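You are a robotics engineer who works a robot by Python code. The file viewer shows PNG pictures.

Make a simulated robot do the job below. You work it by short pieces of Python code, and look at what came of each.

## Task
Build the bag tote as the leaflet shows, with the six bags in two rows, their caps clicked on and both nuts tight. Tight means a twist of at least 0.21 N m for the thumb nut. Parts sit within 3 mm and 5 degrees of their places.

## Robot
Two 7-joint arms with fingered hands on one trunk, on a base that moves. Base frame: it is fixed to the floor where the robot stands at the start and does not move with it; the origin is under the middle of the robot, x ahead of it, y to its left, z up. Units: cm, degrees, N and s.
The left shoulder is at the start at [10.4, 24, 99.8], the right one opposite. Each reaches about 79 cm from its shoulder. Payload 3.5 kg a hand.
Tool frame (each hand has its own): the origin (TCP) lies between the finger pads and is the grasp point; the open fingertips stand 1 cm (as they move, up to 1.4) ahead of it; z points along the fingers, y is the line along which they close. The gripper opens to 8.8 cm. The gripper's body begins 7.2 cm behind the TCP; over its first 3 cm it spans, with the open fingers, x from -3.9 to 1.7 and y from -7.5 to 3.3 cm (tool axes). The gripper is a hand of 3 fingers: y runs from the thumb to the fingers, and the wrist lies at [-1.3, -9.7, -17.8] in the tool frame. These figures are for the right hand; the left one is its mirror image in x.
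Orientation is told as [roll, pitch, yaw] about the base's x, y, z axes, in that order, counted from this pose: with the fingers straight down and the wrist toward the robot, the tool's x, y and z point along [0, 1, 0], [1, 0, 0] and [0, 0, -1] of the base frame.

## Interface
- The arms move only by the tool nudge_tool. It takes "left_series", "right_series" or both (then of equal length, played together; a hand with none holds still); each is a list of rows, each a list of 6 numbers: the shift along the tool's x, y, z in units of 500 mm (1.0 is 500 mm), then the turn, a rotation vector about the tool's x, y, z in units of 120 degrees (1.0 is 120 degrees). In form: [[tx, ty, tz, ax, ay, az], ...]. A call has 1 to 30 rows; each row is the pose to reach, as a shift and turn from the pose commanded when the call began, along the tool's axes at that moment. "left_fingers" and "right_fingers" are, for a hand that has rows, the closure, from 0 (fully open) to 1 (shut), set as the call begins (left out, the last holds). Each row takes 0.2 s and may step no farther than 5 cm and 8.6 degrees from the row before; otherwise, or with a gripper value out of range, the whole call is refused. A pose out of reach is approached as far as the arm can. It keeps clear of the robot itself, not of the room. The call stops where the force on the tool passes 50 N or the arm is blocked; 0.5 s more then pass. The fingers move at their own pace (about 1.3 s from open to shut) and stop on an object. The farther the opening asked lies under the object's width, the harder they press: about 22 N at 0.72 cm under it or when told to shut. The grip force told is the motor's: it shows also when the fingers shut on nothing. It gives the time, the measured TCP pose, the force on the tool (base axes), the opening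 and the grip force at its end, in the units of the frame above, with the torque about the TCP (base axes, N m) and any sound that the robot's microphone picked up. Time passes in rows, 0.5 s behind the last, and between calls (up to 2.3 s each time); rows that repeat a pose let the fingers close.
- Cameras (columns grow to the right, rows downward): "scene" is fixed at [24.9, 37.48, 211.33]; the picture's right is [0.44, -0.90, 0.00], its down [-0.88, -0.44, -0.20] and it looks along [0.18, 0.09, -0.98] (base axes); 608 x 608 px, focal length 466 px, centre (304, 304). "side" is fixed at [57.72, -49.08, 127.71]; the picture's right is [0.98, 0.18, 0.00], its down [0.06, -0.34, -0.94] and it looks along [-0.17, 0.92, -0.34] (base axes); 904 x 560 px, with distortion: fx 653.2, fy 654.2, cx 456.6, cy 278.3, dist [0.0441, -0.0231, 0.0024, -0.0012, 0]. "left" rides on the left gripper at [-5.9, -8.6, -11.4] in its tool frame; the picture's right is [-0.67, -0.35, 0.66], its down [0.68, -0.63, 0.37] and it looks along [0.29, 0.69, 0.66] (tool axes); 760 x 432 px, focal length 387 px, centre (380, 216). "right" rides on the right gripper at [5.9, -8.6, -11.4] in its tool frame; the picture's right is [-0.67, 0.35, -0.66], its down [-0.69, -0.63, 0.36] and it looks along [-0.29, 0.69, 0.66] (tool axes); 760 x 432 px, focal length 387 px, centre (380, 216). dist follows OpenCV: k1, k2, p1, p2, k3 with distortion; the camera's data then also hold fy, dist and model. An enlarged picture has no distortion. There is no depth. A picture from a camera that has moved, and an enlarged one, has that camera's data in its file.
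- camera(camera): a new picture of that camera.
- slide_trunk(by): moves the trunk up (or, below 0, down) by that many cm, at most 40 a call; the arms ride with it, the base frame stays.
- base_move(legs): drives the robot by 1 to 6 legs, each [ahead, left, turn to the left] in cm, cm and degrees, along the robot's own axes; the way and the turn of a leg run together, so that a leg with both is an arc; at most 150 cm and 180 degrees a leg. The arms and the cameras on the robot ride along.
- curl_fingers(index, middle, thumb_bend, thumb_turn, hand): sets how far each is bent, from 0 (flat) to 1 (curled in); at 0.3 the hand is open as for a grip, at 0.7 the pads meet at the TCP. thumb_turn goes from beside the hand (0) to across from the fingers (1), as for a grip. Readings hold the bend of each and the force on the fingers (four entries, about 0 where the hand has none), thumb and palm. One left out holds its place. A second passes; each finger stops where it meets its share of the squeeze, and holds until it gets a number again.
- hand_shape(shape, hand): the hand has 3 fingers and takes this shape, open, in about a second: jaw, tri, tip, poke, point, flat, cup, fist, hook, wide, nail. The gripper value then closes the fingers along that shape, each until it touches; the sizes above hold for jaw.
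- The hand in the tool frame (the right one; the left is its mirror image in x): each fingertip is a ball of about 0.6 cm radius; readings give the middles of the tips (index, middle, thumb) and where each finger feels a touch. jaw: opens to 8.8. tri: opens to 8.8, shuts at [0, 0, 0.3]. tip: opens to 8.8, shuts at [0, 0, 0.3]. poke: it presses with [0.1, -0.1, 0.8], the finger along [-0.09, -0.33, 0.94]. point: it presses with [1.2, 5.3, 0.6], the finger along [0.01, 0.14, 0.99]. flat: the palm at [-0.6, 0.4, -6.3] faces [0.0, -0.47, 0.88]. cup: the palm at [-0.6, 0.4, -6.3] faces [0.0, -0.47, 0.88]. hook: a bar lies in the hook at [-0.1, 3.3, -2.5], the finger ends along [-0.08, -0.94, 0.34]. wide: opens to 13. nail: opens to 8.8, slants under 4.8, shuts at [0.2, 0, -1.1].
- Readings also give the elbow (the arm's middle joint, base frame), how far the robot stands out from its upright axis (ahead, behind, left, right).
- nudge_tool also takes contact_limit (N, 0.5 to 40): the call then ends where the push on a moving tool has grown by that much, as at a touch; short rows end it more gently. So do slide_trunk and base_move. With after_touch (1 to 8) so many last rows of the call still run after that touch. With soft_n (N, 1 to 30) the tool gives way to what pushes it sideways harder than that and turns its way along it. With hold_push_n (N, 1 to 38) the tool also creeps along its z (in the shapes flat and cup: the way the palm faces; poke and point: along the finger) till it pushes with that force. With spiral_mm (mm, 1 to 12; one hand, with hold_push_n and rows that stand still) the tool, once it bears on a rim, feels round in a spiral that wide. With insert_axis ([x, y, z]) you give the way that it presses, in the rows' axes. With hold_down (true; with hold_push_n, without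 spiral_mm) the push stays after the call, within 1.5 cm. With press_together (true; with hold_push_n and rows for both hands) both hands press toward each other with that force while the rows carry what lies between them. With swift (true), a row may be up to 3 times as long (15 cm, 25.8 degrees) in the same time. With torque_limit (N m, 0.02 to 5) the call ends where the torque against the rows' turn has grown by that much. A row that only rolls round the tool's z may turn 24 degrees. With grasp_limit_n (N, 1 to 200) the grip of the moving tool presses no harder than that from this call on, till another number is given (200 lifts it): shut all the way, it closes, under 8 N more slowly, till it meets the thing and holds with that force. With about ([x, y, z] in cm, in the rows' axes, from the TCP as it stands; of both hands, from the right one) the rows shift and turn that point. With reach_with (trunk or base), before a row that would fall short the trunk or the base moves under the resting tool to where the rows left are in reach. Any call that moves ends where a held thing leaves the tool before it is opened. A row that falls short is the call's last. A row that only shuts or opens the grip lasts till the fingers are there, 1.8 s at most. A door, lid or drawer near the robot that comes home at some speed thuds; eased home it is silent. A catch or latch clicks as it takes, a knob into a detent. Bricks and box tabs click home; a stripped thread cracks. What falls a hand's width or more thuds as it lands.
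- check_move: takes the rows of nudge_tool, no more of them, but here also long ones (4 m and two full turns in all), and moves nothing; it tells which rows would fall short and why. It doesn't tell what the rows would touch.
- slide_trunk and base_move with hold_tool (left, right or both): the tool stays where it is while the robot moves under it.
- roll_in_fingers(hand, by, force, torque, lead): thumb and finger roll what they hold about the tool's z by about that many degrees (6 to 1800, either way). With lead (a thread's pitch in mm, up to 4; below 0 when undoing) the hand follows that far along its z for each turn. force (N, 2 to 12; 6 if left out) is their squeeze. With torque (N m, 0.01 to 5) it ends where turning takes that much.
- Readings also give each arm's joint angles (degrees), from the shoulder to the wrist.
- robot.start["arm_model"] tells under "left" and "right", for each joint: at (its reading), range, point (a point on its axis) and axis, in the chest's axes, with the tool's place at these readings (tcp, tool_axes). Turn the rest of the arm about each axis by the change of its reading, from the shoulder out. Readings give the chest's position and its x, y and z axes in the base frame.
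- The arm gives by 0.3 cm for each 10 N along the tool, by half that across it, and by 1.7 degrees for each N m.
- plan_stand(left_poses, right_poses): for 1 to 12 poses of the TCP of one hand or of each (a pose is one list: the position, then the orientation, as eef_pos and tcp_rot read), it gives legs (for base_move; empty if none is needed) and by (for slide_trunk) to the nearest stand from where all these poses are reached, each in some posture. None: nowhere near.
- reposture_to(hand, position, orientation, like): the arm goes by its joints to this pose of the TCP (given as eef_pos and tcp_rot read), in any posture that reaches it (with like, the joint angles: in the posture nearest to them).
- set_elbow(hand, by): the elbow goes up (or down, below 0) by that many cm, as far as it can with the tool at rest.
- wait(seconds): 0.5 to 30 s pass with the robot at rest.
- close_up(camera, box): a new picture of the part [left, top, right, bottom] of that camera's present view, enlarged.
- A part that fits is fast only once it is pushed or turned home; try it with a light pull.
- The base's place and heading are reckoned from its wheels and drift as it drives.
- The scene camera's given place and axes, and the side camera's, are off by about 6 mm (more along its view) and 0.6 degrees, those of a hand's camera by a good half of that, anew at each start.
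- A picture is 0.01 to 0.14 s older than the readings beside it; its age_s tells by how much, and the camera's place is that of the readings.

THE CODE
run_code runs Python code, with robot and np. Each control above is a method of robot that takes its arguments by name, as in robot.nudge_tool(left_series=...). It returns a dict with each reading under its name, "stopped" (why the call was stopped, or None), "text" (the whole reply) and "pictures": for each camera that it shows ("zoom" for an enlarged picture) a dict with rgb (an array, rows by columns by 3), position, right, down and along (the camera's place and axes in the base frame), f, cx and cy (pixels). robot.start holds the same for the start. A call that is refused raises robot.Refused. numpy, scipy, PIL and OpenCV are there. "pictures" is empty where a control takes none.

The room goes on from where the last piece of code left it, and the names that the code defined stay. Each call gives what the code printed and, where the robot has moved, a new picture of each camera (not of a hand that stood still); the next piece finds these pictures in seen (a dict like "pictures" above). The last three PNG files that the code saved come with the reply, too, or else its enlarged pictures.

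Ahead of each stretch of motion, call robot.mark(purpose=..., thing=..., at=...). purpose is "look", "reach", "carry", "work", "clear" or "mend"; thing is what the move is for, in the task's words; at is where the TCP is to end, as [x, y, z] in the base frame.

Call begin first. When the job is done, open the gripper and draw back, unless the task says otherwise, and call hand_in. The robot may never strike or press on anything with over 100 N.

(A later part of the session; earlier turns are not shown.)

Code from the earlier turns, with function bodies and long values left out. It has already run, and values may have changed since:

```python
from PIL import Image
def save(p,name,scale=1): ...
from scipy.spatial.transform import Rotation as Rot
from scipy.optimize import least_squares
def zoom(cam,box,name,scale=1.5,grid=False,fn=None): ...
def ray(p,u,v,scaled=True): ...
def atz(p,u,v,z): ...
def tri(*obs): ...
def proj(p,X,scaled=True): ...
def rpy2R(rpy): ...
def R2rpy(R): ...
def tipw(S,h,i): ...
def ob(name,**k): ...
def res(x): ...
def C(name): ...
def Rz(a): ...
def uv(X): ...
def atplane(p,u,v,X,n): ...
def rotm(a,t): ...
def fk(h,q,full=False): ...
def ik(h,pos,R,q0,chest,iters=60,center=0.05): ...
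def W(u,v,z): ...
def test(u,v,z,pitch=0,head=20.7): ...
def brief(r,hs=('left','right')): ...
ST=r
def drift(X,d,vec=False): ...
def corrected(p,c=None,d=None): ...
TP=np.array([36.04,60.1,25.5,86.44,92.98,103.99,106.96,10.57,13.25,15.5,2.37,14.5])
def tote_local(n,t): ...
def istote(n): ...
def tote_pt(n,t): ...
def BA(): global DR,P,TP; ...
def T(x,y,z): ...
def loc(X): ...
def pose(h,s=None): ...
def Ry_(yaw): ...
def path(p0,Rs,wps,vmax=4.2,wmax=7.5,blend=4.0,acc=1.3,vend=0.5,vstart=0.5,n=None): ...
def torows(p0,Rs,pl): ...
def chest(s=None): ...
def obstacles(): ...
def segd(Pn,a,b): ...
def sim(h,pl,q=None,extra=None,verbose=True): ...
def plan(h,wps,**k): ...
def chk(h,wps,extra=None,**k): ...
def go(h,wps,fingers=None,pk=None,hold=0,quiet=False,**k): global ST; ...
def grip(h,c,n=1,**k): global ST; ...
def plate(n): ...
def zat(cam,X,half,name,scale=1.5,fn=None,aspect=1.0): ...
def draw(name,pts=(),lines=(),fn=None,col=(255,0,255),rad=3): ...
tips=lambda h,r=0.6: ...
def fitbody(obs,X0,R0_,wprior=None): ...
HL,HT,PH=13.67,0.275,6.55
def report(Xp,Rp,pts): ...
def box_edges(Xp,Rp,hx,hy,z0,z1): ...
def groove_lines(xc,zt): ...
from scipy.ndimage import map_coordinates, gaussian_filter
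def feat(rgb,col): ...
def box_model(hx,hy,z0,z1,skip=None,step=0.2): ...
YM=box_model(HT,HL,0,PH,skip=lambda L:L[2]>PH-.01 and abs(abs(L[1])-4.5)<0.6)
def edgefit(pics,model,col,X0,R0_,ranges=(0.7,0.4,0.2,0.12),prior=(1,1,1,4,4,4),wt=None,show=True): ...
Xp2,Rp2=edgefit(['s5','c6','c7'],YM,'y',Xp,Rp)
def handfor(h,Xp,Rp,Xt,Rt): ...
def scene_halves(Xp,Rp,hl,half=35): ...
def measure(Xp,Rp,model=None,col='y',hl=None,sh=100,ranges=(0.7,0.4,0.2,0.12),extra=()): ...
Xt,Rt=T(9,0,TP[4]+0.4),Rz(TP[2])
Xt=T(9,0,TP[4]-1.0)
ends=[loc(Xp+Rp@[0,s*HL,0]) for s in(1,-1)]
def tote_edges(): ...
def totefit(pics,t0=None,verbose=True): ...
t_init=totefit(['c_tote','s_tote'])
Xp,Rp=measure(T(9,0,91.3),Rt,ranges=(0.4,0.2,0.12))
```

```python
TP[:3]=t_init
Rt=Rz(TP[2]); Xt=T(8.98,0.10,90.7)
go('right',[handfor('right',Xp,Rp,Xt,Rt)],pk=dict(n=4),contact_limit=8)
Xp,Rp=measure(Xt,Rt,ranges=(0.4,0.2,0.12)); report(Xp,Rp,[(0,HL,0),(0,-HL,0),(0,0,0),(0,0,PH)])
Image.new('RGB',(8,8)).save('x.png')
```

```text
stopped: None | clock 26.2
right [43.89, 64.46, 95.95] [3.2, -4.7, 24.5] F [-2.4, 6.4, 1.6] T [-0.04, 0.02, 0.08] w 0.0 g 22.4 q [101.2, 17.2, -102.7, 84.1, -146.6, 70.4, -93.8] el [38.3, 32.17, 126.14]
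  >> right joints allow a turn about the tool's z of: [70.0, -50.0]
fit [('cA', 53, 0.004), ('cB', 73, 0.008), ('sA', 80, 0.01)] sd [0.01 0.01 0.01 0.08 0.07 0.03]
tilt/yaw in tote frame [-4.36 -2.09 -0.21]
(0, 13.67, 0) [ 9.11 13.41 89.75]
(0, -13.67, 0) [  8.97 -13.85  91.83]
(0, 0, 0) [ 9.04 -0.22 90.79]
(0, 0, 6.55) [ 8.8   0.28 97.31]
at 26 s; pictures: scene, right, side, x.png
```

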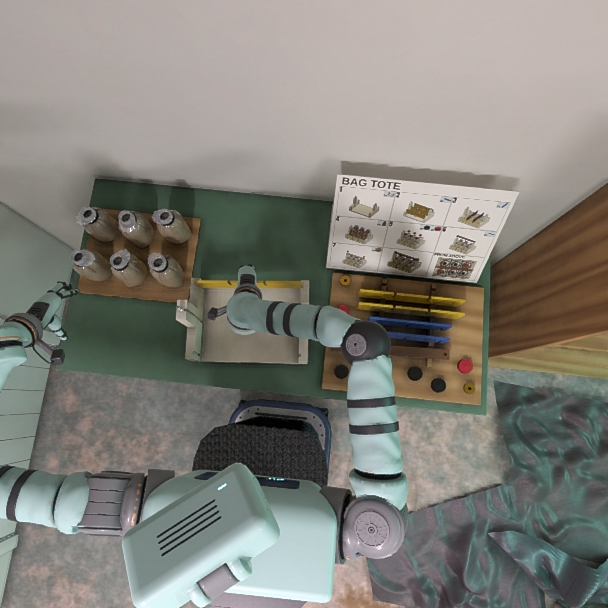

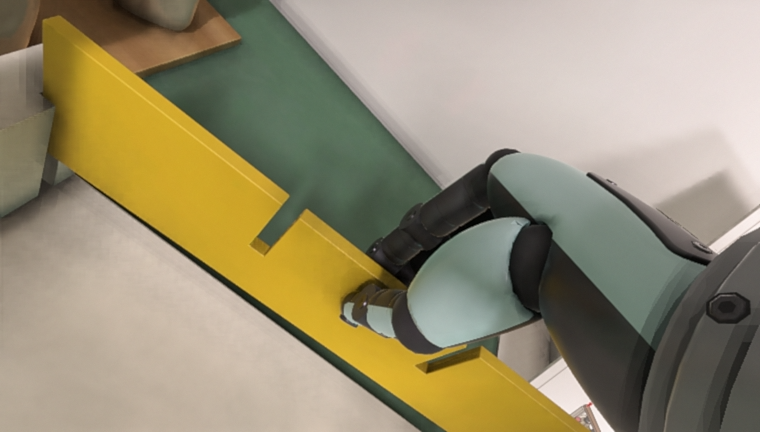

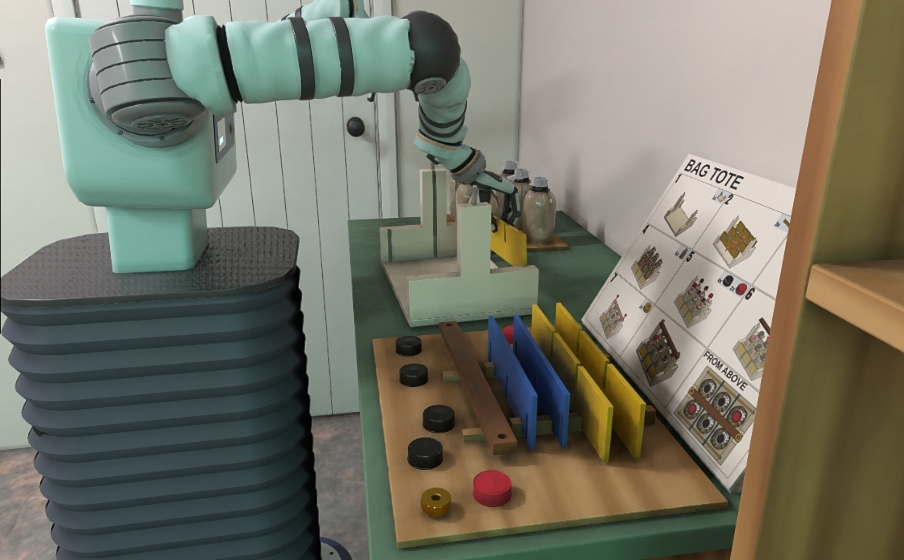

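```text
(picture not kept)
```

```python
robot.mark(purpose='mend',thing='yellow divider',at=list(T(9,0,97)))
def trot(v): return Rot.from_rotvec(np.radians(Rz(TP[2])@np.array(v,float))).as_matrix()
p,R=pose('right'); gl=Rp.T@(p-Xp); print('grip in plate',gl, 'hand loc',loc(p))
pt=T(9.0+gl[0],0.2+gl[1],91.9+gl[2]); Rn=trot([4.4,1.6,0.2])@R
go('right',[(pt,Rn)],pk=dict(n=4))
Xp,Rp=measure(T(9,0,91.9),Rt,ranges=(0.6,0.3,0.12)); report(Xp,Rp,[(0,HL,0),(0,-HL,0),(0,0,0),(0,0,PH)])
totefit(['cA','cB','sA'])
draw('sA',[],groove_lines(9,TP[4])+box_edges(Xp,Rp,HT,HL,0,PH))
```

```text
grip in plate [0.06 0.12 5.19] hand loc [ 8.92  0.29 95.95]
stopped: None | clock 28.0
right [44.24, 64.31, 96.95] [7.4, -2.9, 24.5] F [-0.3, -0.5, 0.0] T [-0.01, -0.01, 0.0] w 0.0 g 21.7 q [100.2, 20.5, -100.1, 85.5, -145.0, 67.2, -93.7] el [38.82, 30.58, 126.35]
  >> right joints allow a turn about the tool's z of: [80.0, -50.0]
fit [('cA', 69, 0.008), ('cB', 67, 0.009), ('sA', 104, 0.009)] sd [0.01 0.01 0.01 0.05 0.06 0.02]
tilt/yaw in tote frame [ 2.85  0.47 -0.24]
(0, 13.67, 0) [ 9.08 13.7  92.51]
(0, -13.67, 0) [  8.96 -13.6   91.15]
(0, 0, 0) [ 9.02  0.05 91.83]
(0, 0, 6.55) [ 9.07 -0.28 98.37]
tote [36.19 60.48 24.84] 52 med 0.023 shift in tote axes [0.25 0.07] -1.046
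at 28 s; pictures: scene, right, side, sA.png
```

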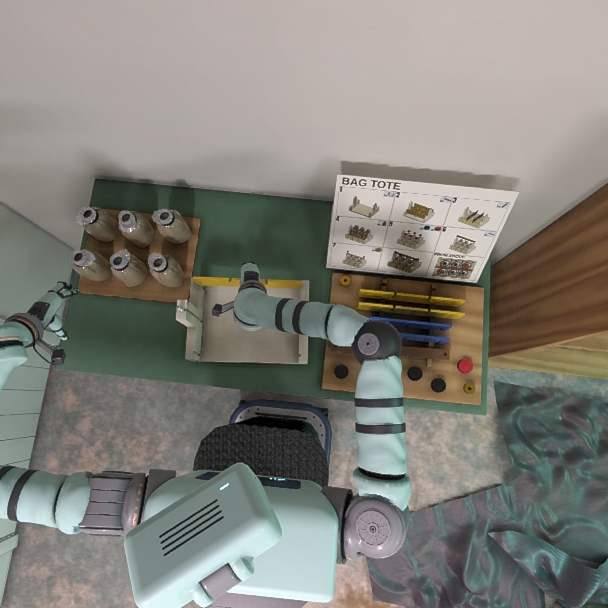

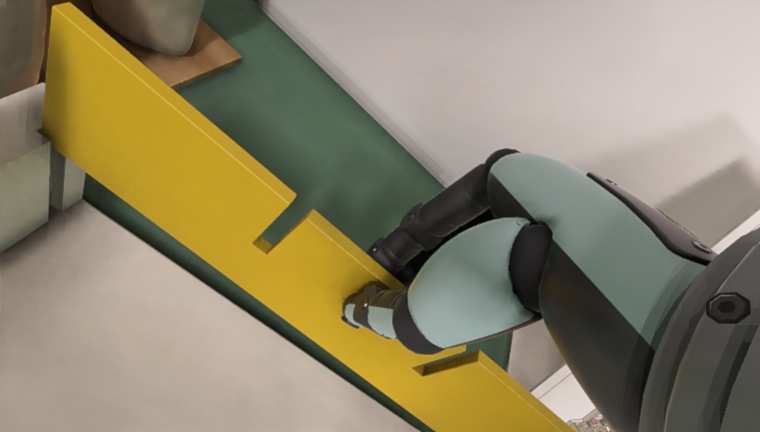

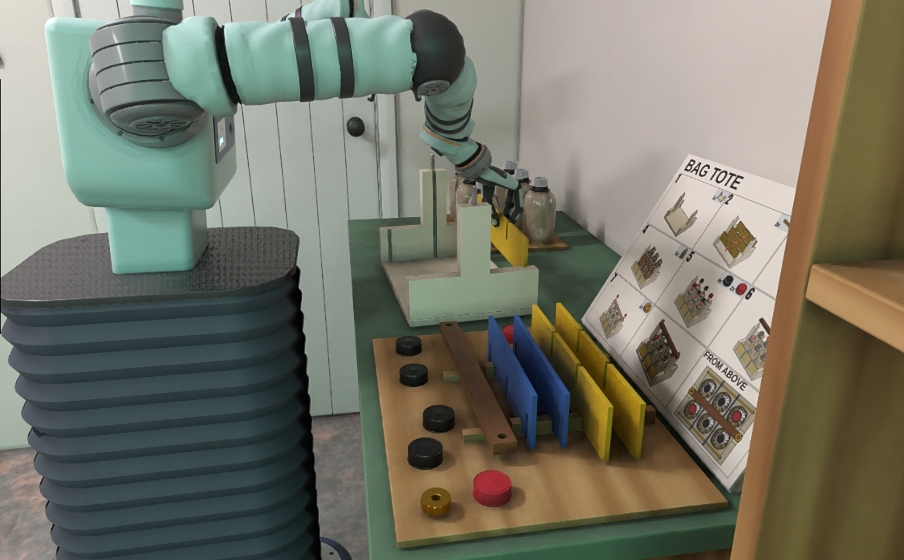

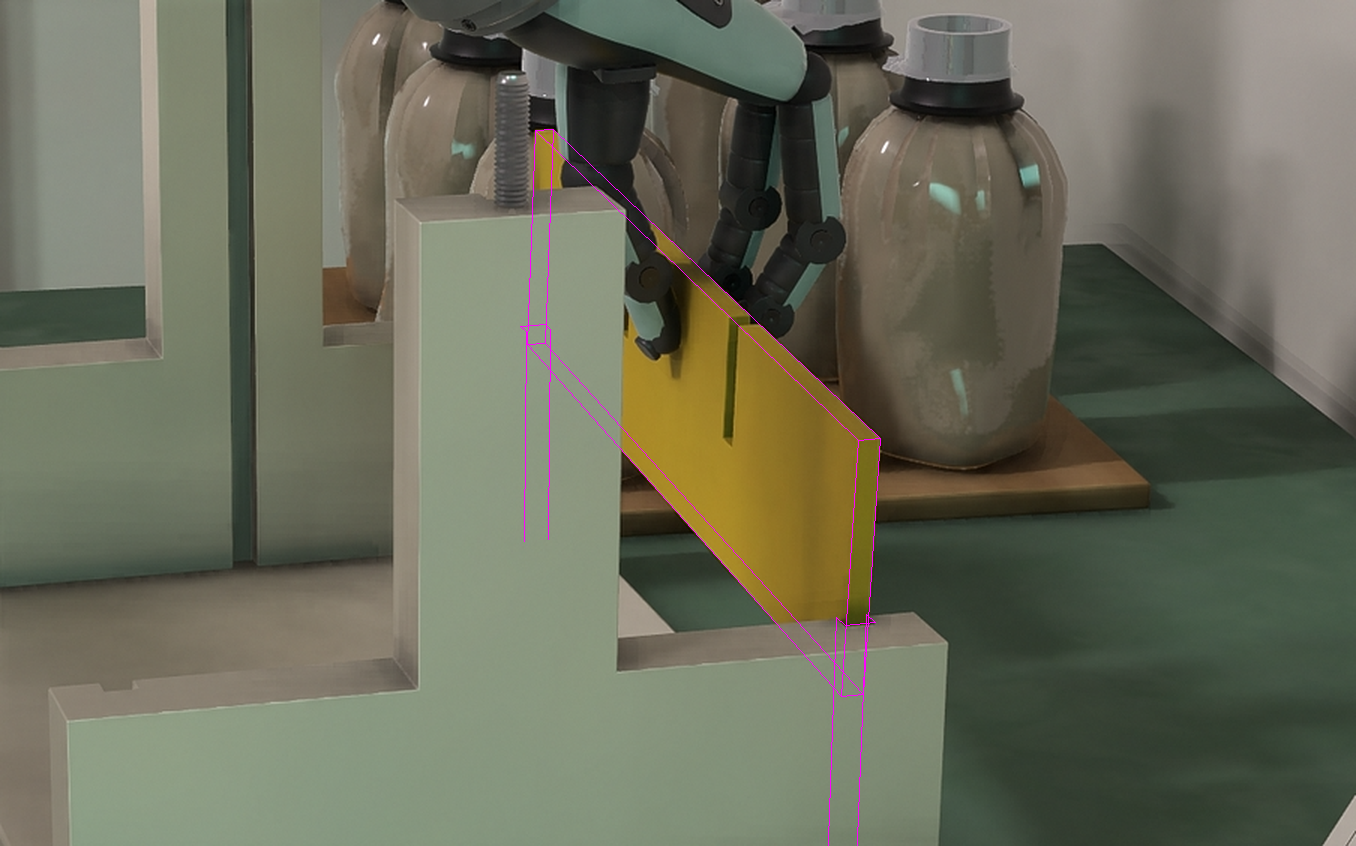

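```python
def totecheck(update=False):
    zoom('scene',[170,245,330,405],'cT',1.5,fn=False); zoom('side',[365,140,575,340],'sT',1.5,fn=False)
    t=totefit(['cT','sT'])
    if update: TP[:3]=t
    return t
t=totecheck()
if np.abs(t-TP[:3]).max()<0.12:
    robot.mark(purpose='carry',thing='yellow divider',at=list(T(9,0,91.7)))
    Xt=T(8.94,0.13,90.6)
    go('right',[handfor('right',Xp,Rp,Xt,Rt)],pk=dict(n=5),soft_n=1.5)
    Xp,Rp=measure(Xt,Rt,ranges=(0.6,0.3,0.12)); report(Xp,Rp,[(0,HL,0),(0,-HL,0),(0,0,0),(0,0,PH)])
draw('cT',[],[(T(*a),T(*b)) for a,b in tote_edges()['scene']])
```

```text
tote [36.01 60.28 25.81] 84 med 0.023 shift in tote axes [ 0.01 -0.02] -0.08
stopped: None | clock 29.3
right [44.18, 64.04, 95.97] [4.9, -3.6, 24.3] F [4.1, -5.4, 6.7] T [0.03, -0.02, -0.07] w 0.0 g 22.4 q [100.5, 18.2, -101.9, 84.0, -145.8, 68.7, -93.8] el [38.59, 31.38, 126.29]
  >> right joints allow a turn about the tool's z of: [70.0, -50.0]
fit [('cA', 70, 0.006), ('cB', 60, 0.008), ('sA', 89, 0.009)] sd [0.01 0.01 0.01 0.07 0.06 0.03]
tilt/yaw in tote frame [ 6.12 -1.06  0.14]
(0, 13.67, 0) [ 9.03 13.85 92.4 ]
(0, -13.67, 0) [  9.13 -13.33  89.49]
(0, 0, 0) [ 9.08  0.26 90.95]
(0, 0, 6.55) [ 8.96 -0.44 97.46]
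at 29 s; pictures: scene, right, side, cT.png
```

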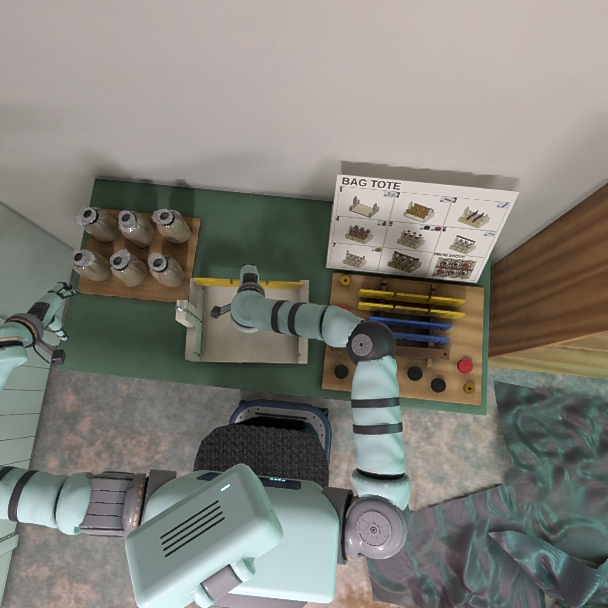

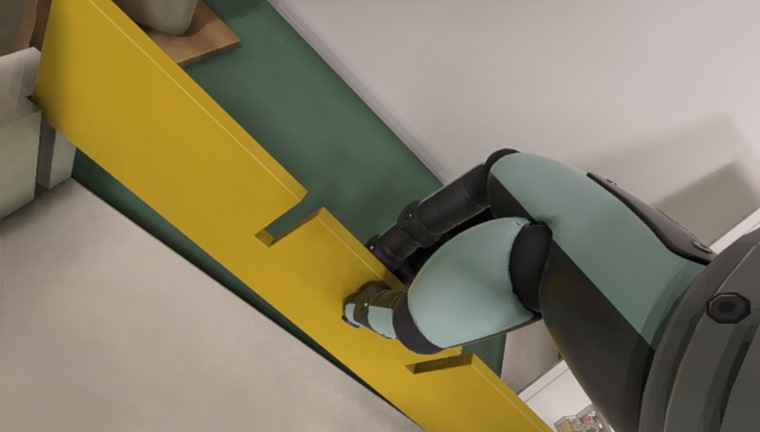

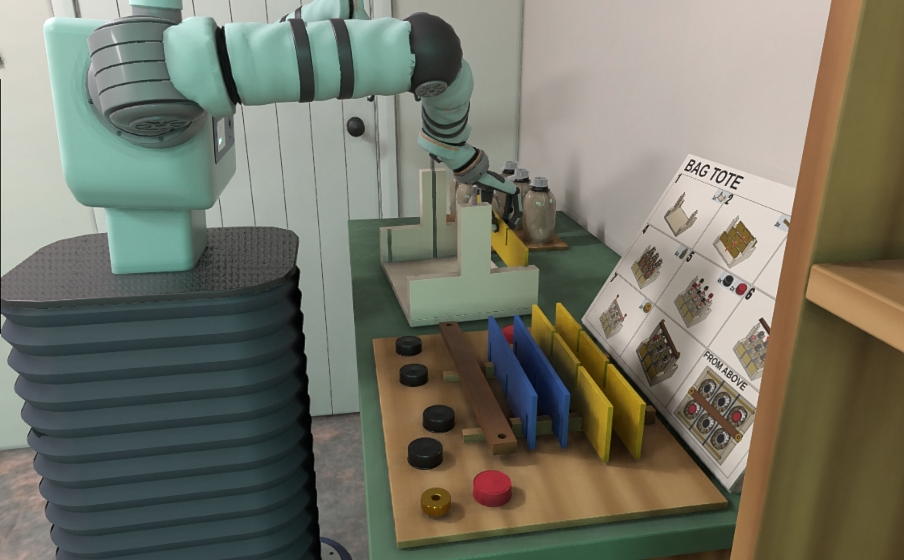

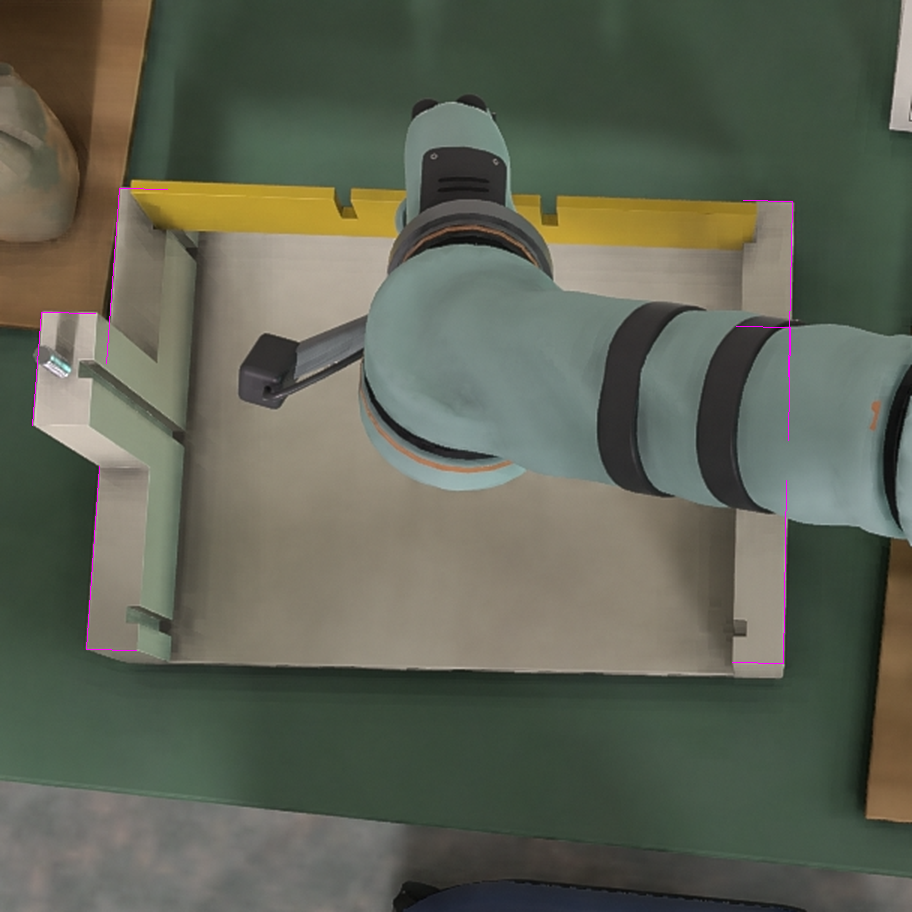

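```python
robot.mark(purpose='mend',thing='yellow divider',at=list(T(9,0,97.2)))
p,R=pose('right'); print(loc(p))
go('right',[(p+[0,0,1.3],trot([-2.9,0.3,0])@R)],pk=dict(n=4))
print(loc(pose('right')[0]),ST['right_fingertips'],ST['right_finger forces'])
Xp,Rp=measure(T(9,0,92.0),Rt,ranges=(0.8,0.4,0.2,0.12)); report(Xp,Rp,[(0,HL,0),(0,-HL,0),(0,0,0),(0,0,PH)])
t=totecheck()
draw('sA',[],groove_lines(9,TP[4])+box_edges(Xp,Rp,HT,HL,0,PH))
```

```text
[ 9.   -0.21 95.97]
stopped: None | clock 30.9
right [44.04, 64.05, 96.73] [2.1, -3.4, 25.0] F [1.1, 0.3, -1.1] T [0.01, -0.03, -0.04] w 0.0 g 21.5 q [102.9, 17.6, -102.4, 84.0, -143.2, 70.7, -96.7] el [38.23, 32.5, 127.18]
  >> right joints allow a turn about the tool's z of: [70.0, -50.0]
[ 8.87 -0.14 96.73] [[0.6, 0.39, 0.31], [-1.04, 0.58, 0.26], [-0.02, -0.78, 0.21]] [15.5, 5.7, 0.0, 0.0, 20.2, 0.1]
fit [('cA', 57, 0.005), ('cB', 66, 0.008), ('sA', 95, 0.009)] sd [0.01 0.01 0.01 0.07 0.06 0.03]
tilt/yaw in tote frame [ 1.02 -3.02  0.19]
(0, 13.67, 0) [ 8.99 13.65 92.02]
(0, -13.67, 0) [  9.09 -13.68  91.53]
(0, 0, 0) [ 9.04 -0.02 91.78]
(0, 0, 6.55) [ 8.7  -0.13 98.32]
tote [35.99 60.37 26.07] 87 med 0.022 shift in tote axes [0.02 0.06] 0.178
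at 31 s; pictures: scene, right, side, sA.png
```

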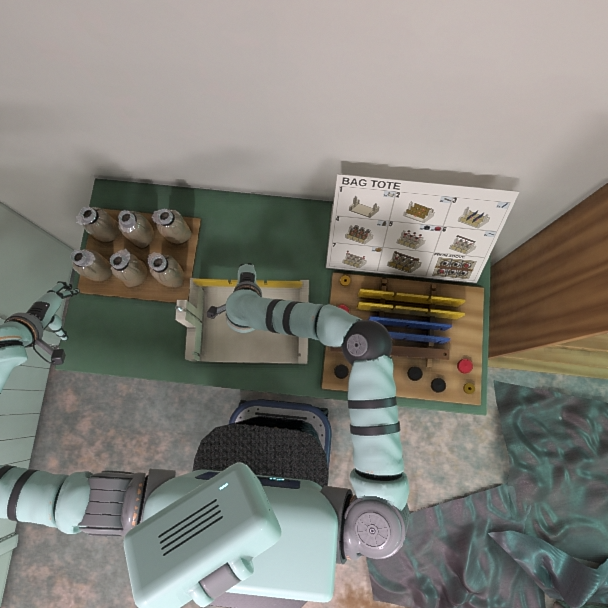

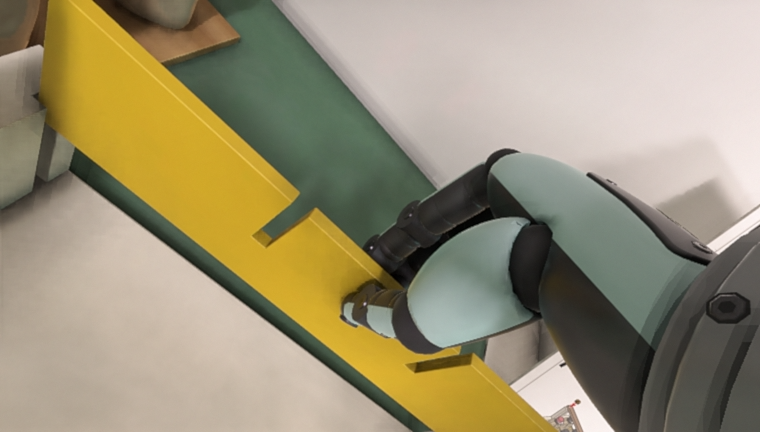

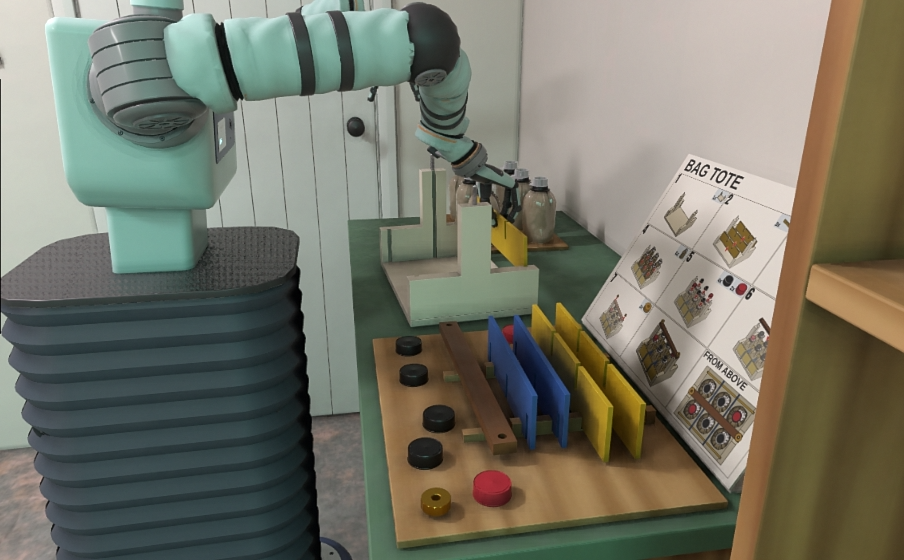

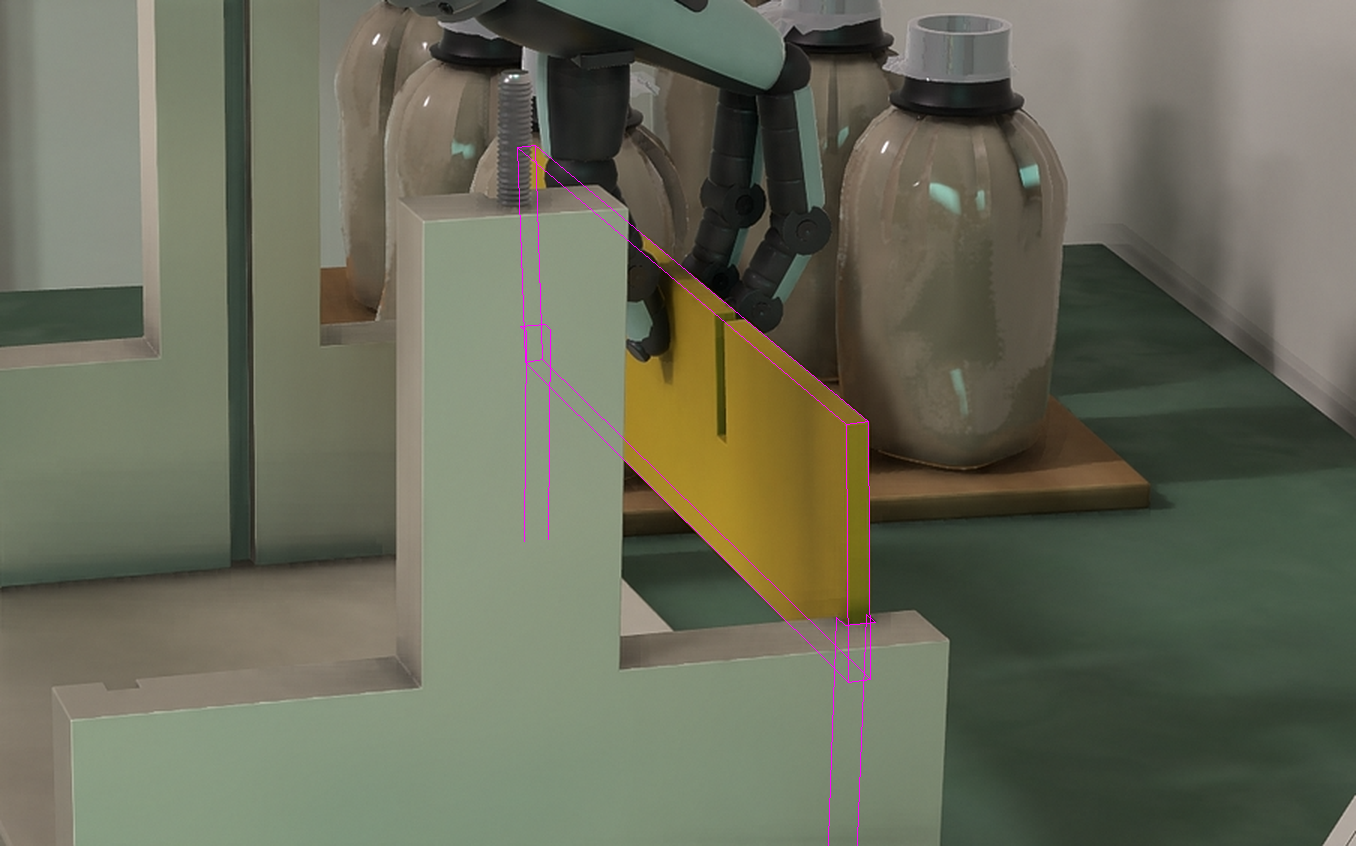

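```python
TP[:3]=t; Rt=Rz(TP[2])
robot.mark(purpose='carry',thing='yellow divider',at=list(T(9,0,91.7)))
def rep(Xp,Rp,hl=None):
    hl=hl or HL; rv=np.degrees(Rot.from_matrix(Rz(-TP[2])@Rp).as_rotvec())
    print('rot',rv,'L',loc(Xp+Rp@[0,hl,0]),'R',loc(Xp+Rp@[0,-hl,0]),'top',loc(Xp+Rp@[0,0,PH]),'hand',loc(pose('right')[0]))
rep(Xp,Rp)
Xt=T(8.99,0.03,91.6)
go('right',[handfor('right',Xp,Rp,Xt,Rt)],pk=dict(n=3))
Xp,Rp=measure(Xt,Rt,ranges=(0.6,0.3,0.12)); rep(Xp,Rp)
Image.new('RGB',(8,8)).save('x.png')
```

```text
rot [ 1.01 -3.02  0.01] L [ 9.01 13.56 92.02] R [  9.03 -13.77  91.53] top [ 8.67 -0.22 98.32] hand [ 8.85 -0.23 96.73]
stopped: None | clock 31.8
right [44.25, 64.29, 96.67] [0.9, -0.1, 24.6] F [-0.1, 0.8, -0.7] T [0.02, -0.02, -0.03] w 0.0 g 21.9 q [102.7, 16.2, -101.6, 79.6, -137.4, 70.4, -102.7] el [37.69, 32.63, 126.68]
  >> right joints allow a turn about the tool's z of: [60.0, -50.0]
fit [('cA', 61, 0.008), ('cB', 83, 0.007), ('sA', 98, 0.01)] sd [0.01 0.01 0.01 0.05 0.06 0.02]
rot [0.22 1.45 0.01] L [ 8.94 13.64 91.66] R [  8.94 -13.7   91.56] top [ 9.11 -0.05 98.16] hand [ 9.14 -0.11 96.67]
at 32 s; pictures: scene, right, side, x.png
```

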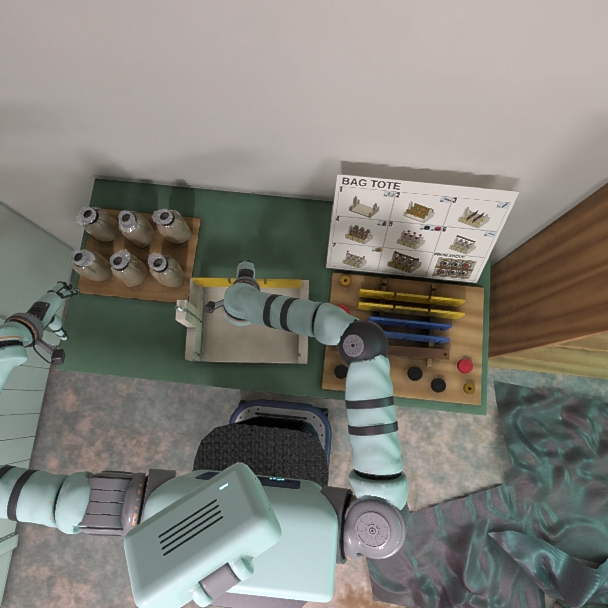

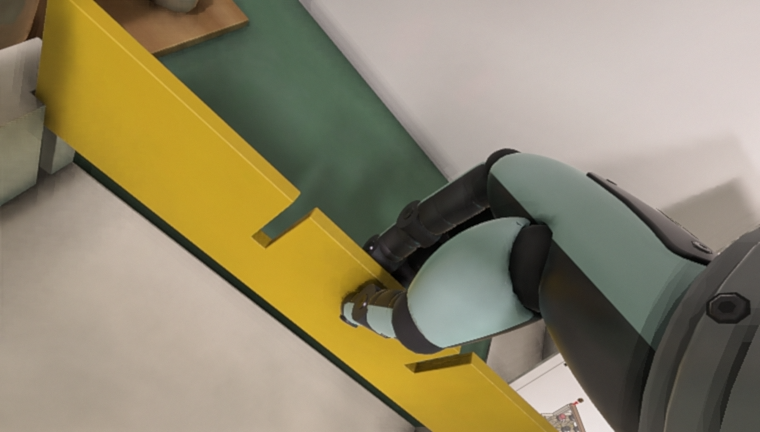

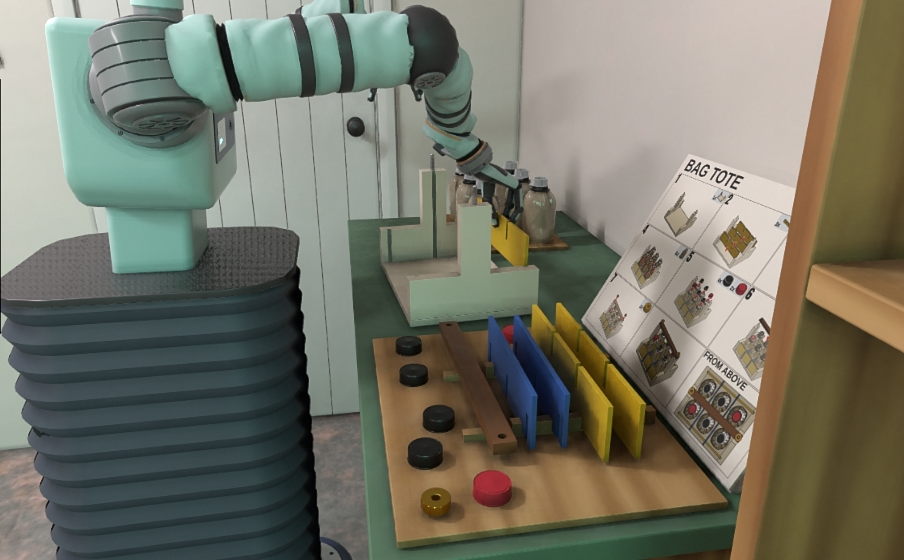

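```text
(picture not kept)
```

```python
def ftote(h='right'): return np.array(ST[h+'_ft_force'])@Rz(TP[2])
def descend(Xp,Rp,xc,zs,gain=0.6,yc=0.02):
    Rt=Rz(TP[2])
    for z in zs:
        p,R=pose('right'); gl=Rp.T@(p-Xp)
        rv=Rot.from_matrix(Rt@Rp.T).as_rotvec()*gain; Rn=Rot.from_rotvec(rv).as_matrix()
        gl_ref=np.array([0,0,gl[2]]); G=loc(Xp+Rp@gl_ref); B=loc(Xp+Rp@gl_ref-Rn@Rp@gl_ref)
        d=np.array([xc-(G[0]+B[0])/2,yc-B[1],z-B[2]]); Xt=T(xc,yc,z)
        go('right',[(p+Rt@d,Rn@R)],pk=dict(vmax=0.6,vend=0.3,vstart=0.4,acc=0.4),contact_limit=4,quiet=True)
        Xp,Rp=measure(Xt+[0,0,pose('right')[0][2]-(p[2]+d[2])],Rt,ranges=(0.5,0.25,0.12)); rep(Xp,Rp); F=ftote(); print('   F',F,ST['stopped'],ST['clock'])
        roll=np.degrees(Rot.from_matrix(Rt.T@Rp).as_rotvec())[0]
        if ST['stopped'] or abs(roll)>1.3 or abs(F[1])>2.5: break
    return Xp,Rp
Xp,Rp=descend(Xp,Rp,8.99,[90.4,88.6,86.45])
draw('sA',[],groove_lines(9,TP[4])+box_edges(Xp,Rp,HT,HL,0,PH))
```

```text
fit [('cA', 55, 0.006), ('cB', 65, 0.005), ('sA', 78, 0.009)] sd [0.01 0.01 0.01 0.09 0.07 0.03]
rot [1.25 1.29 0.13] L [ 8.94 13.73 90.75] R [  9.   -13.6   90.15] top [ 9.12 -0.08 97.  ] hand [ 9.16  0.01 95.53]
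   F [ 0.92 -2.9   0.4 ] None 32.8
at 33 s; pictures: scene, right, side, sA.png
```

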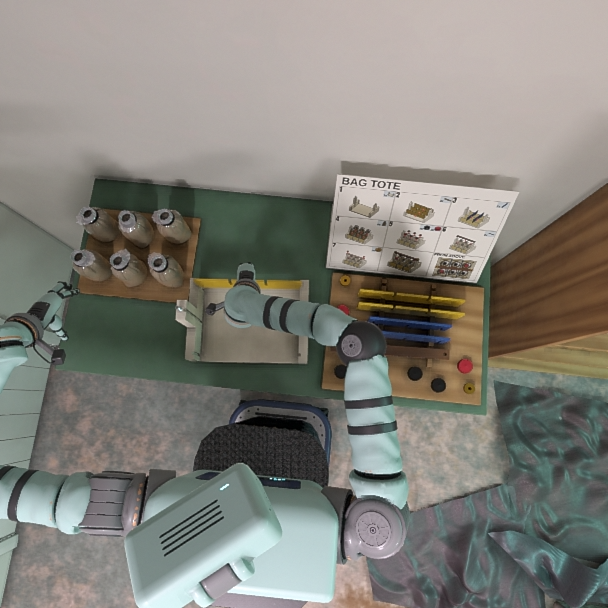

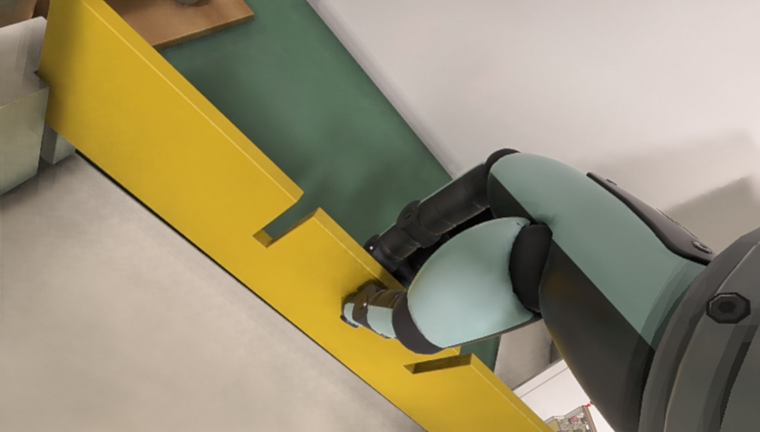

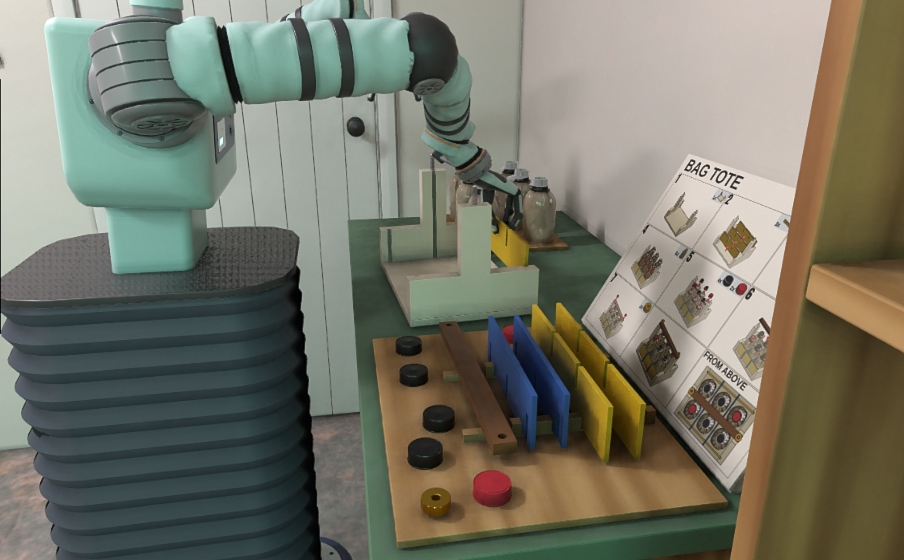

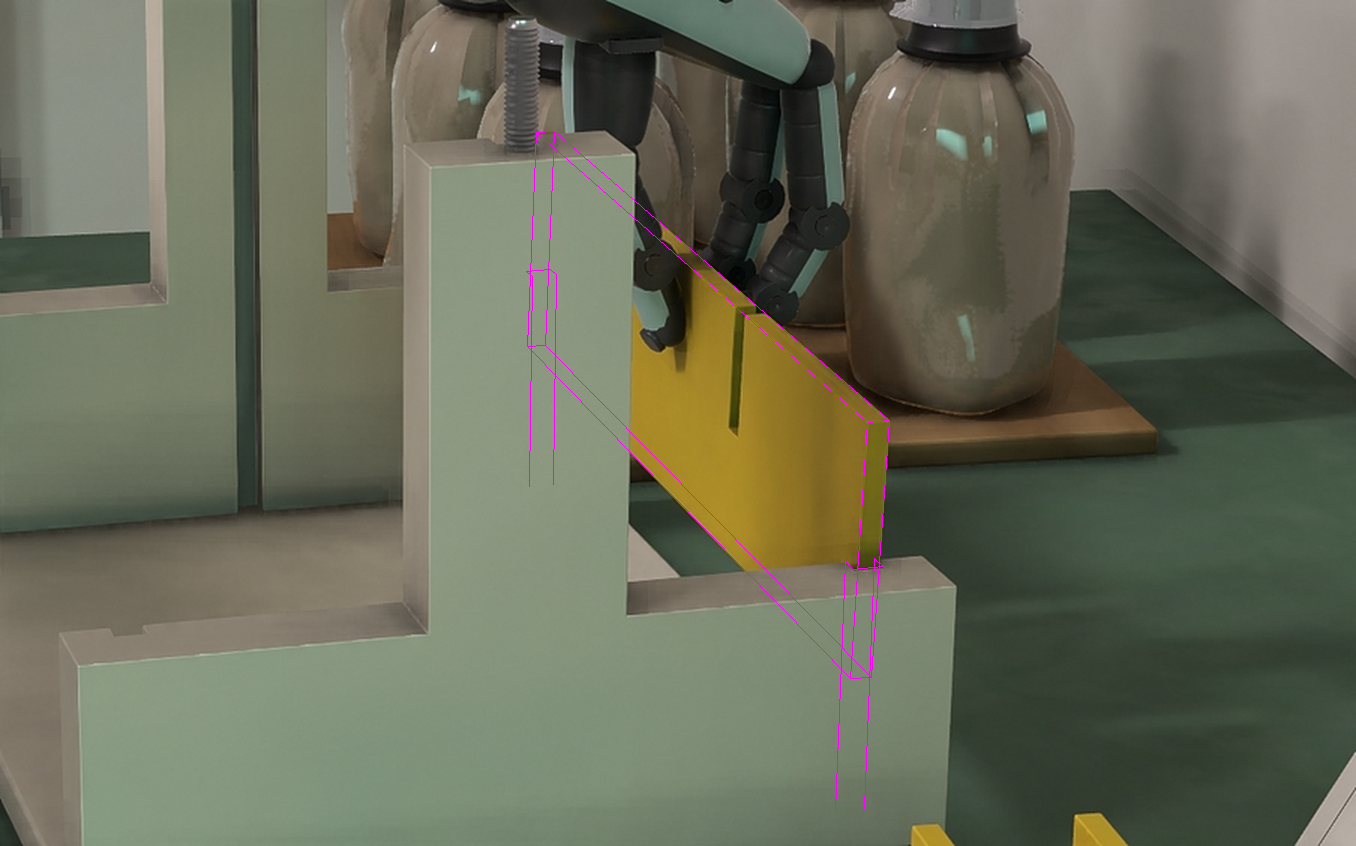

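```python
p,R=pose('right')
go('right',[(p+Rt@[-0.06,-0.15,-0.15],R),(p+Rt@[-0.06,-0.15,-2.0],R)],pk=dict(vmax=0.45,vend=0.3,vstart=0.22,acc=0.3,blend=0),contact_limit=6,quiet=True)
Xp,Rp=measure(T(9,0,88.5),Rt,ranges=(0.5,0.25,0.12)); rep(Xp,Rp); F=ftote(); print(F,ST['stopped'])
roll=np.degrees(Rot.from_matrix(Rt.T@Rp).as_rotvec())[0]
if not ST['stopped'] and abs(roll)<1.5 and abs(F[1])<3.5:
    p,R=pose('right'); dy=0.04*F[1] if abs(F[1])>1.2 else 0
    go('right',[(p+Rt@[0,dy,-0.2],R),(p+Rt@[0,dy,-(loc(Xp)[2]-TP[3]+0.1)],R)],pk=dict(vmax=0.45,vend=0.15,vstart=0.22,acc=0.2,blend=0),contact_limit=6,quiet=True)
    Xp,Rp=measure(T(9,0,86.6),Rt,ranges=(0.5,0.25,0.12)); rep(Xp,Rp); F=ftote(); print(F,ST['stopped'])
draw('sA',[],groove_lines(9,TP[4])+box_edges(Xp,Rp,HT,HL,0,PH))
```

```text
fit [('cA', 50, 0.003), ('cB', 54, 0.005), ('sA', 55, 0.008)] sd [0.01 0.01 0.01 0.1  0.07 0.04]
rot [1.49 1.35 0.01] L [ 8.95 13.71 88.77] R [  8.95 -13.62  88.06] top [ 9.1  -0.13 94.96] hand [ 9.12 -0.09 93.46]
[-0.18 -0.14  0.3 ] None
fit [('cA', 45, 0.006), ('cB', 53, 0.005), ('sA', 34, 0.002)] sd [0.01 0.01 0.02 0.11 0.08 0.04]
rot [ 0.02  0.23 -0.06] L [ 8.97 13.59 86.5 ] R [  8.94 -13.75  86.49] top [ 8.98 -0.08 93.04] hand [ 8.99  0.09 91.53]
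[-0.    0.22 -1.  ] None
at 36 s; pictures: scene, right, side, sA.png
```

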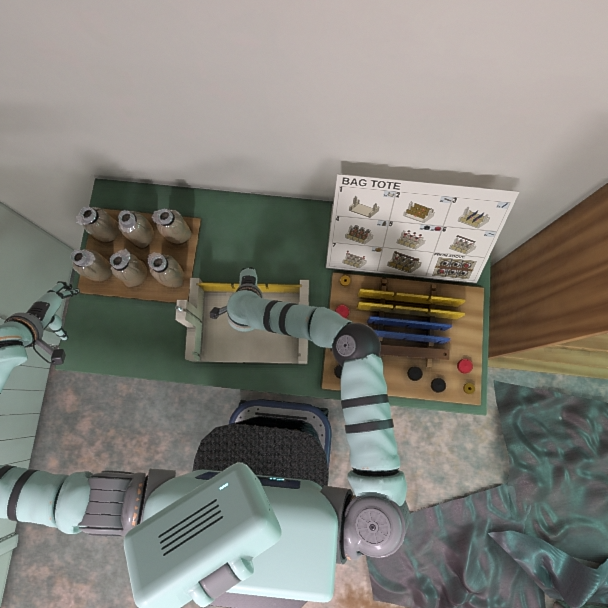

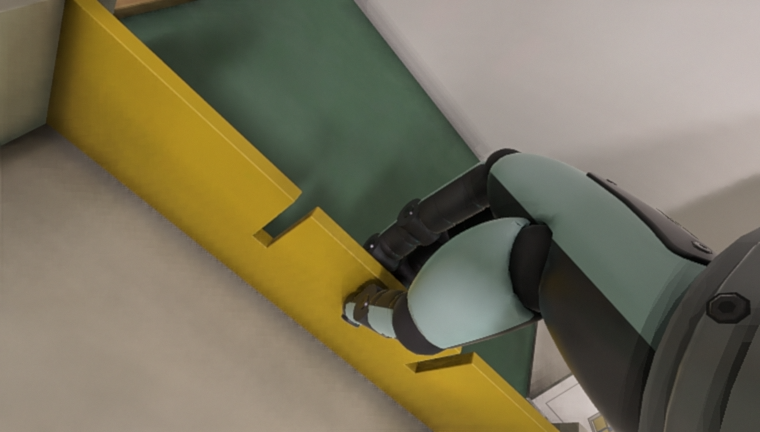

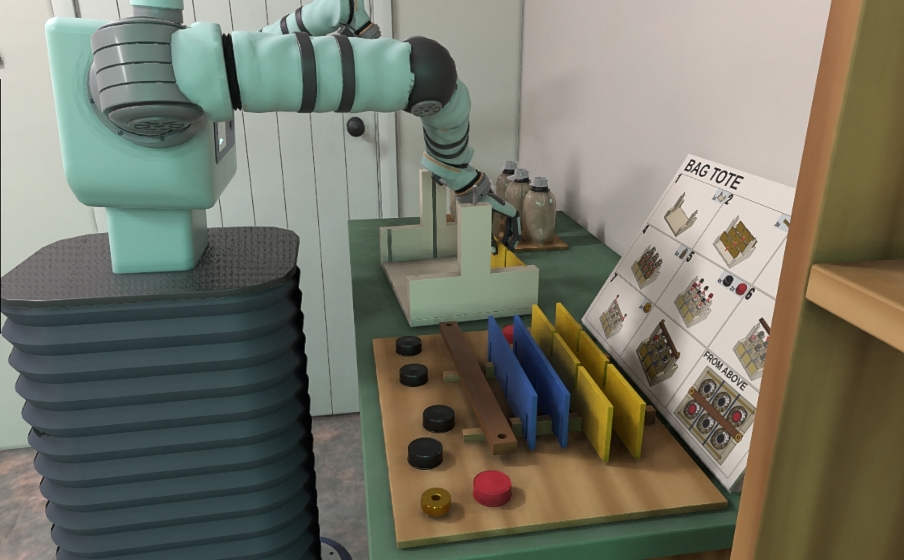

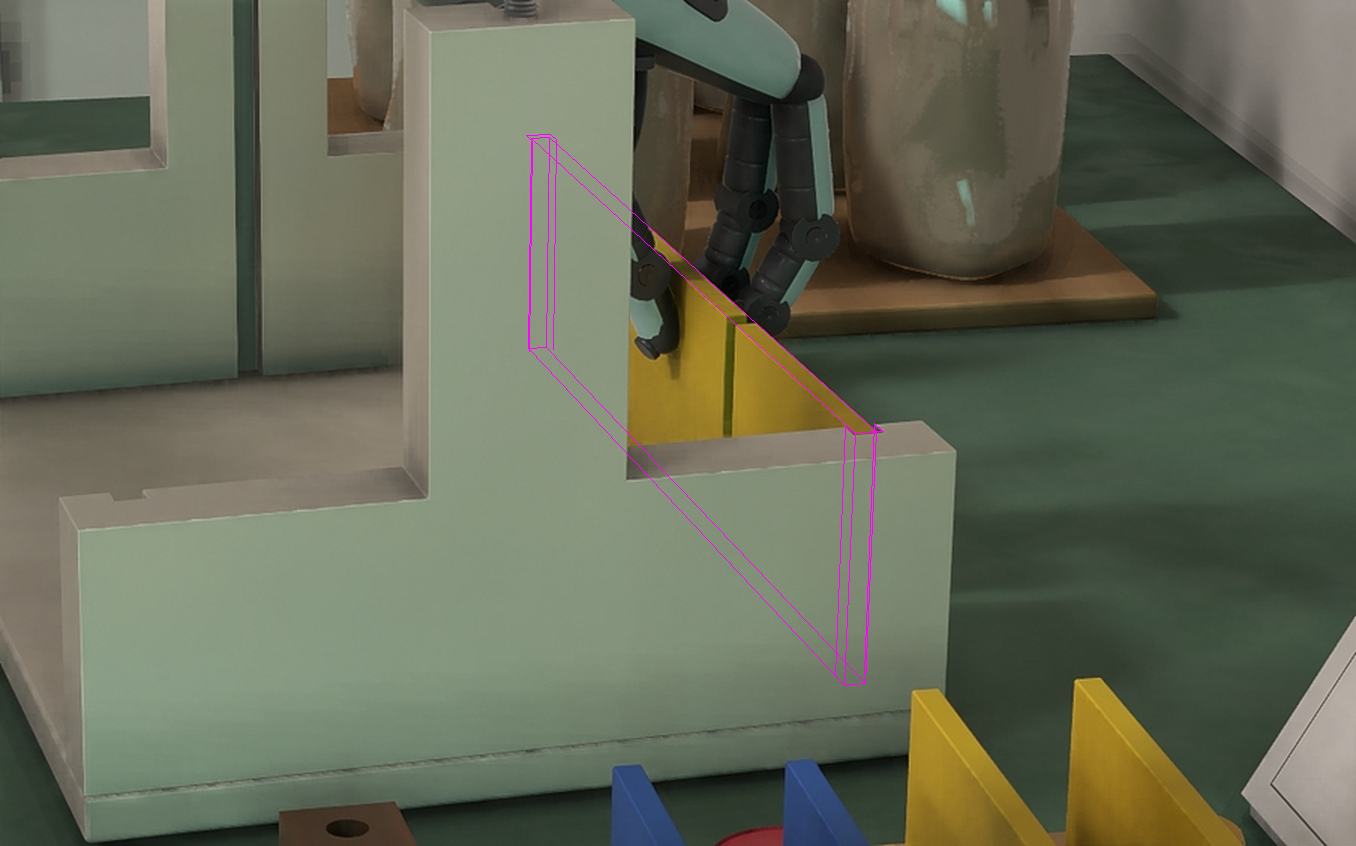

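```python
p,R=pose('right')
robot.mark(purpose='clear',thing='yellow divider',at=list(p+[0,0,4]))
go('right',[(p+[0,0,0.05],R)],fingers=0.76,pk=dict(n=1),quiet=True)
c2,y2=plate('Y2'); g=c2+Rz(y2)@[0.06,0.05,-0.42]
robot.mark(purpose='reach',thing='yellow divider',at=list(g))
wps=[(p+[0,0,13],R),(g+[0,0,11],Ry_(y2)),(g,None)]
pk=dict(blend=[7,6],vend=0.3)
pl,rows=plan('right',wps,**pk); print(len(rows)); sim('right',pl)
go('right',wps,pk=pk)
print(g,ST['right_fingertips'])
zat('side',g+[0,0,1],75,'s4',fn=False); draw('s4',tips('right'))
```

```text
20
sim q [  83.   75. -106.   98. -139.   37. -118.] margin 24 err 0.0 elbow uv [ 36. -12. 126.] {}
stopped: None | clock 42.1
right [60.84, 25.11, 92.37] [-0.2, -0.3, 20.8] F [0.3, 0.4, -0.2] T [0.02, -0.01, -0.02] w 2.09 g 0.0 q [83.5, 74.8, -107.1, 99.6, -142.0, 37.7, -115.0] el [37.96, 1.64, 126.68]
  >> right joints allow a turn about the tool's z of: [160.0, -20.0]
[61.03 25.18 92.38] [[0.49, 1.66, 0.39], [-0.99, 1.65, 0.34], [0.03, -1.76, 0.16]]
at 42 s; pictures: scene, right, side, s4.png
```

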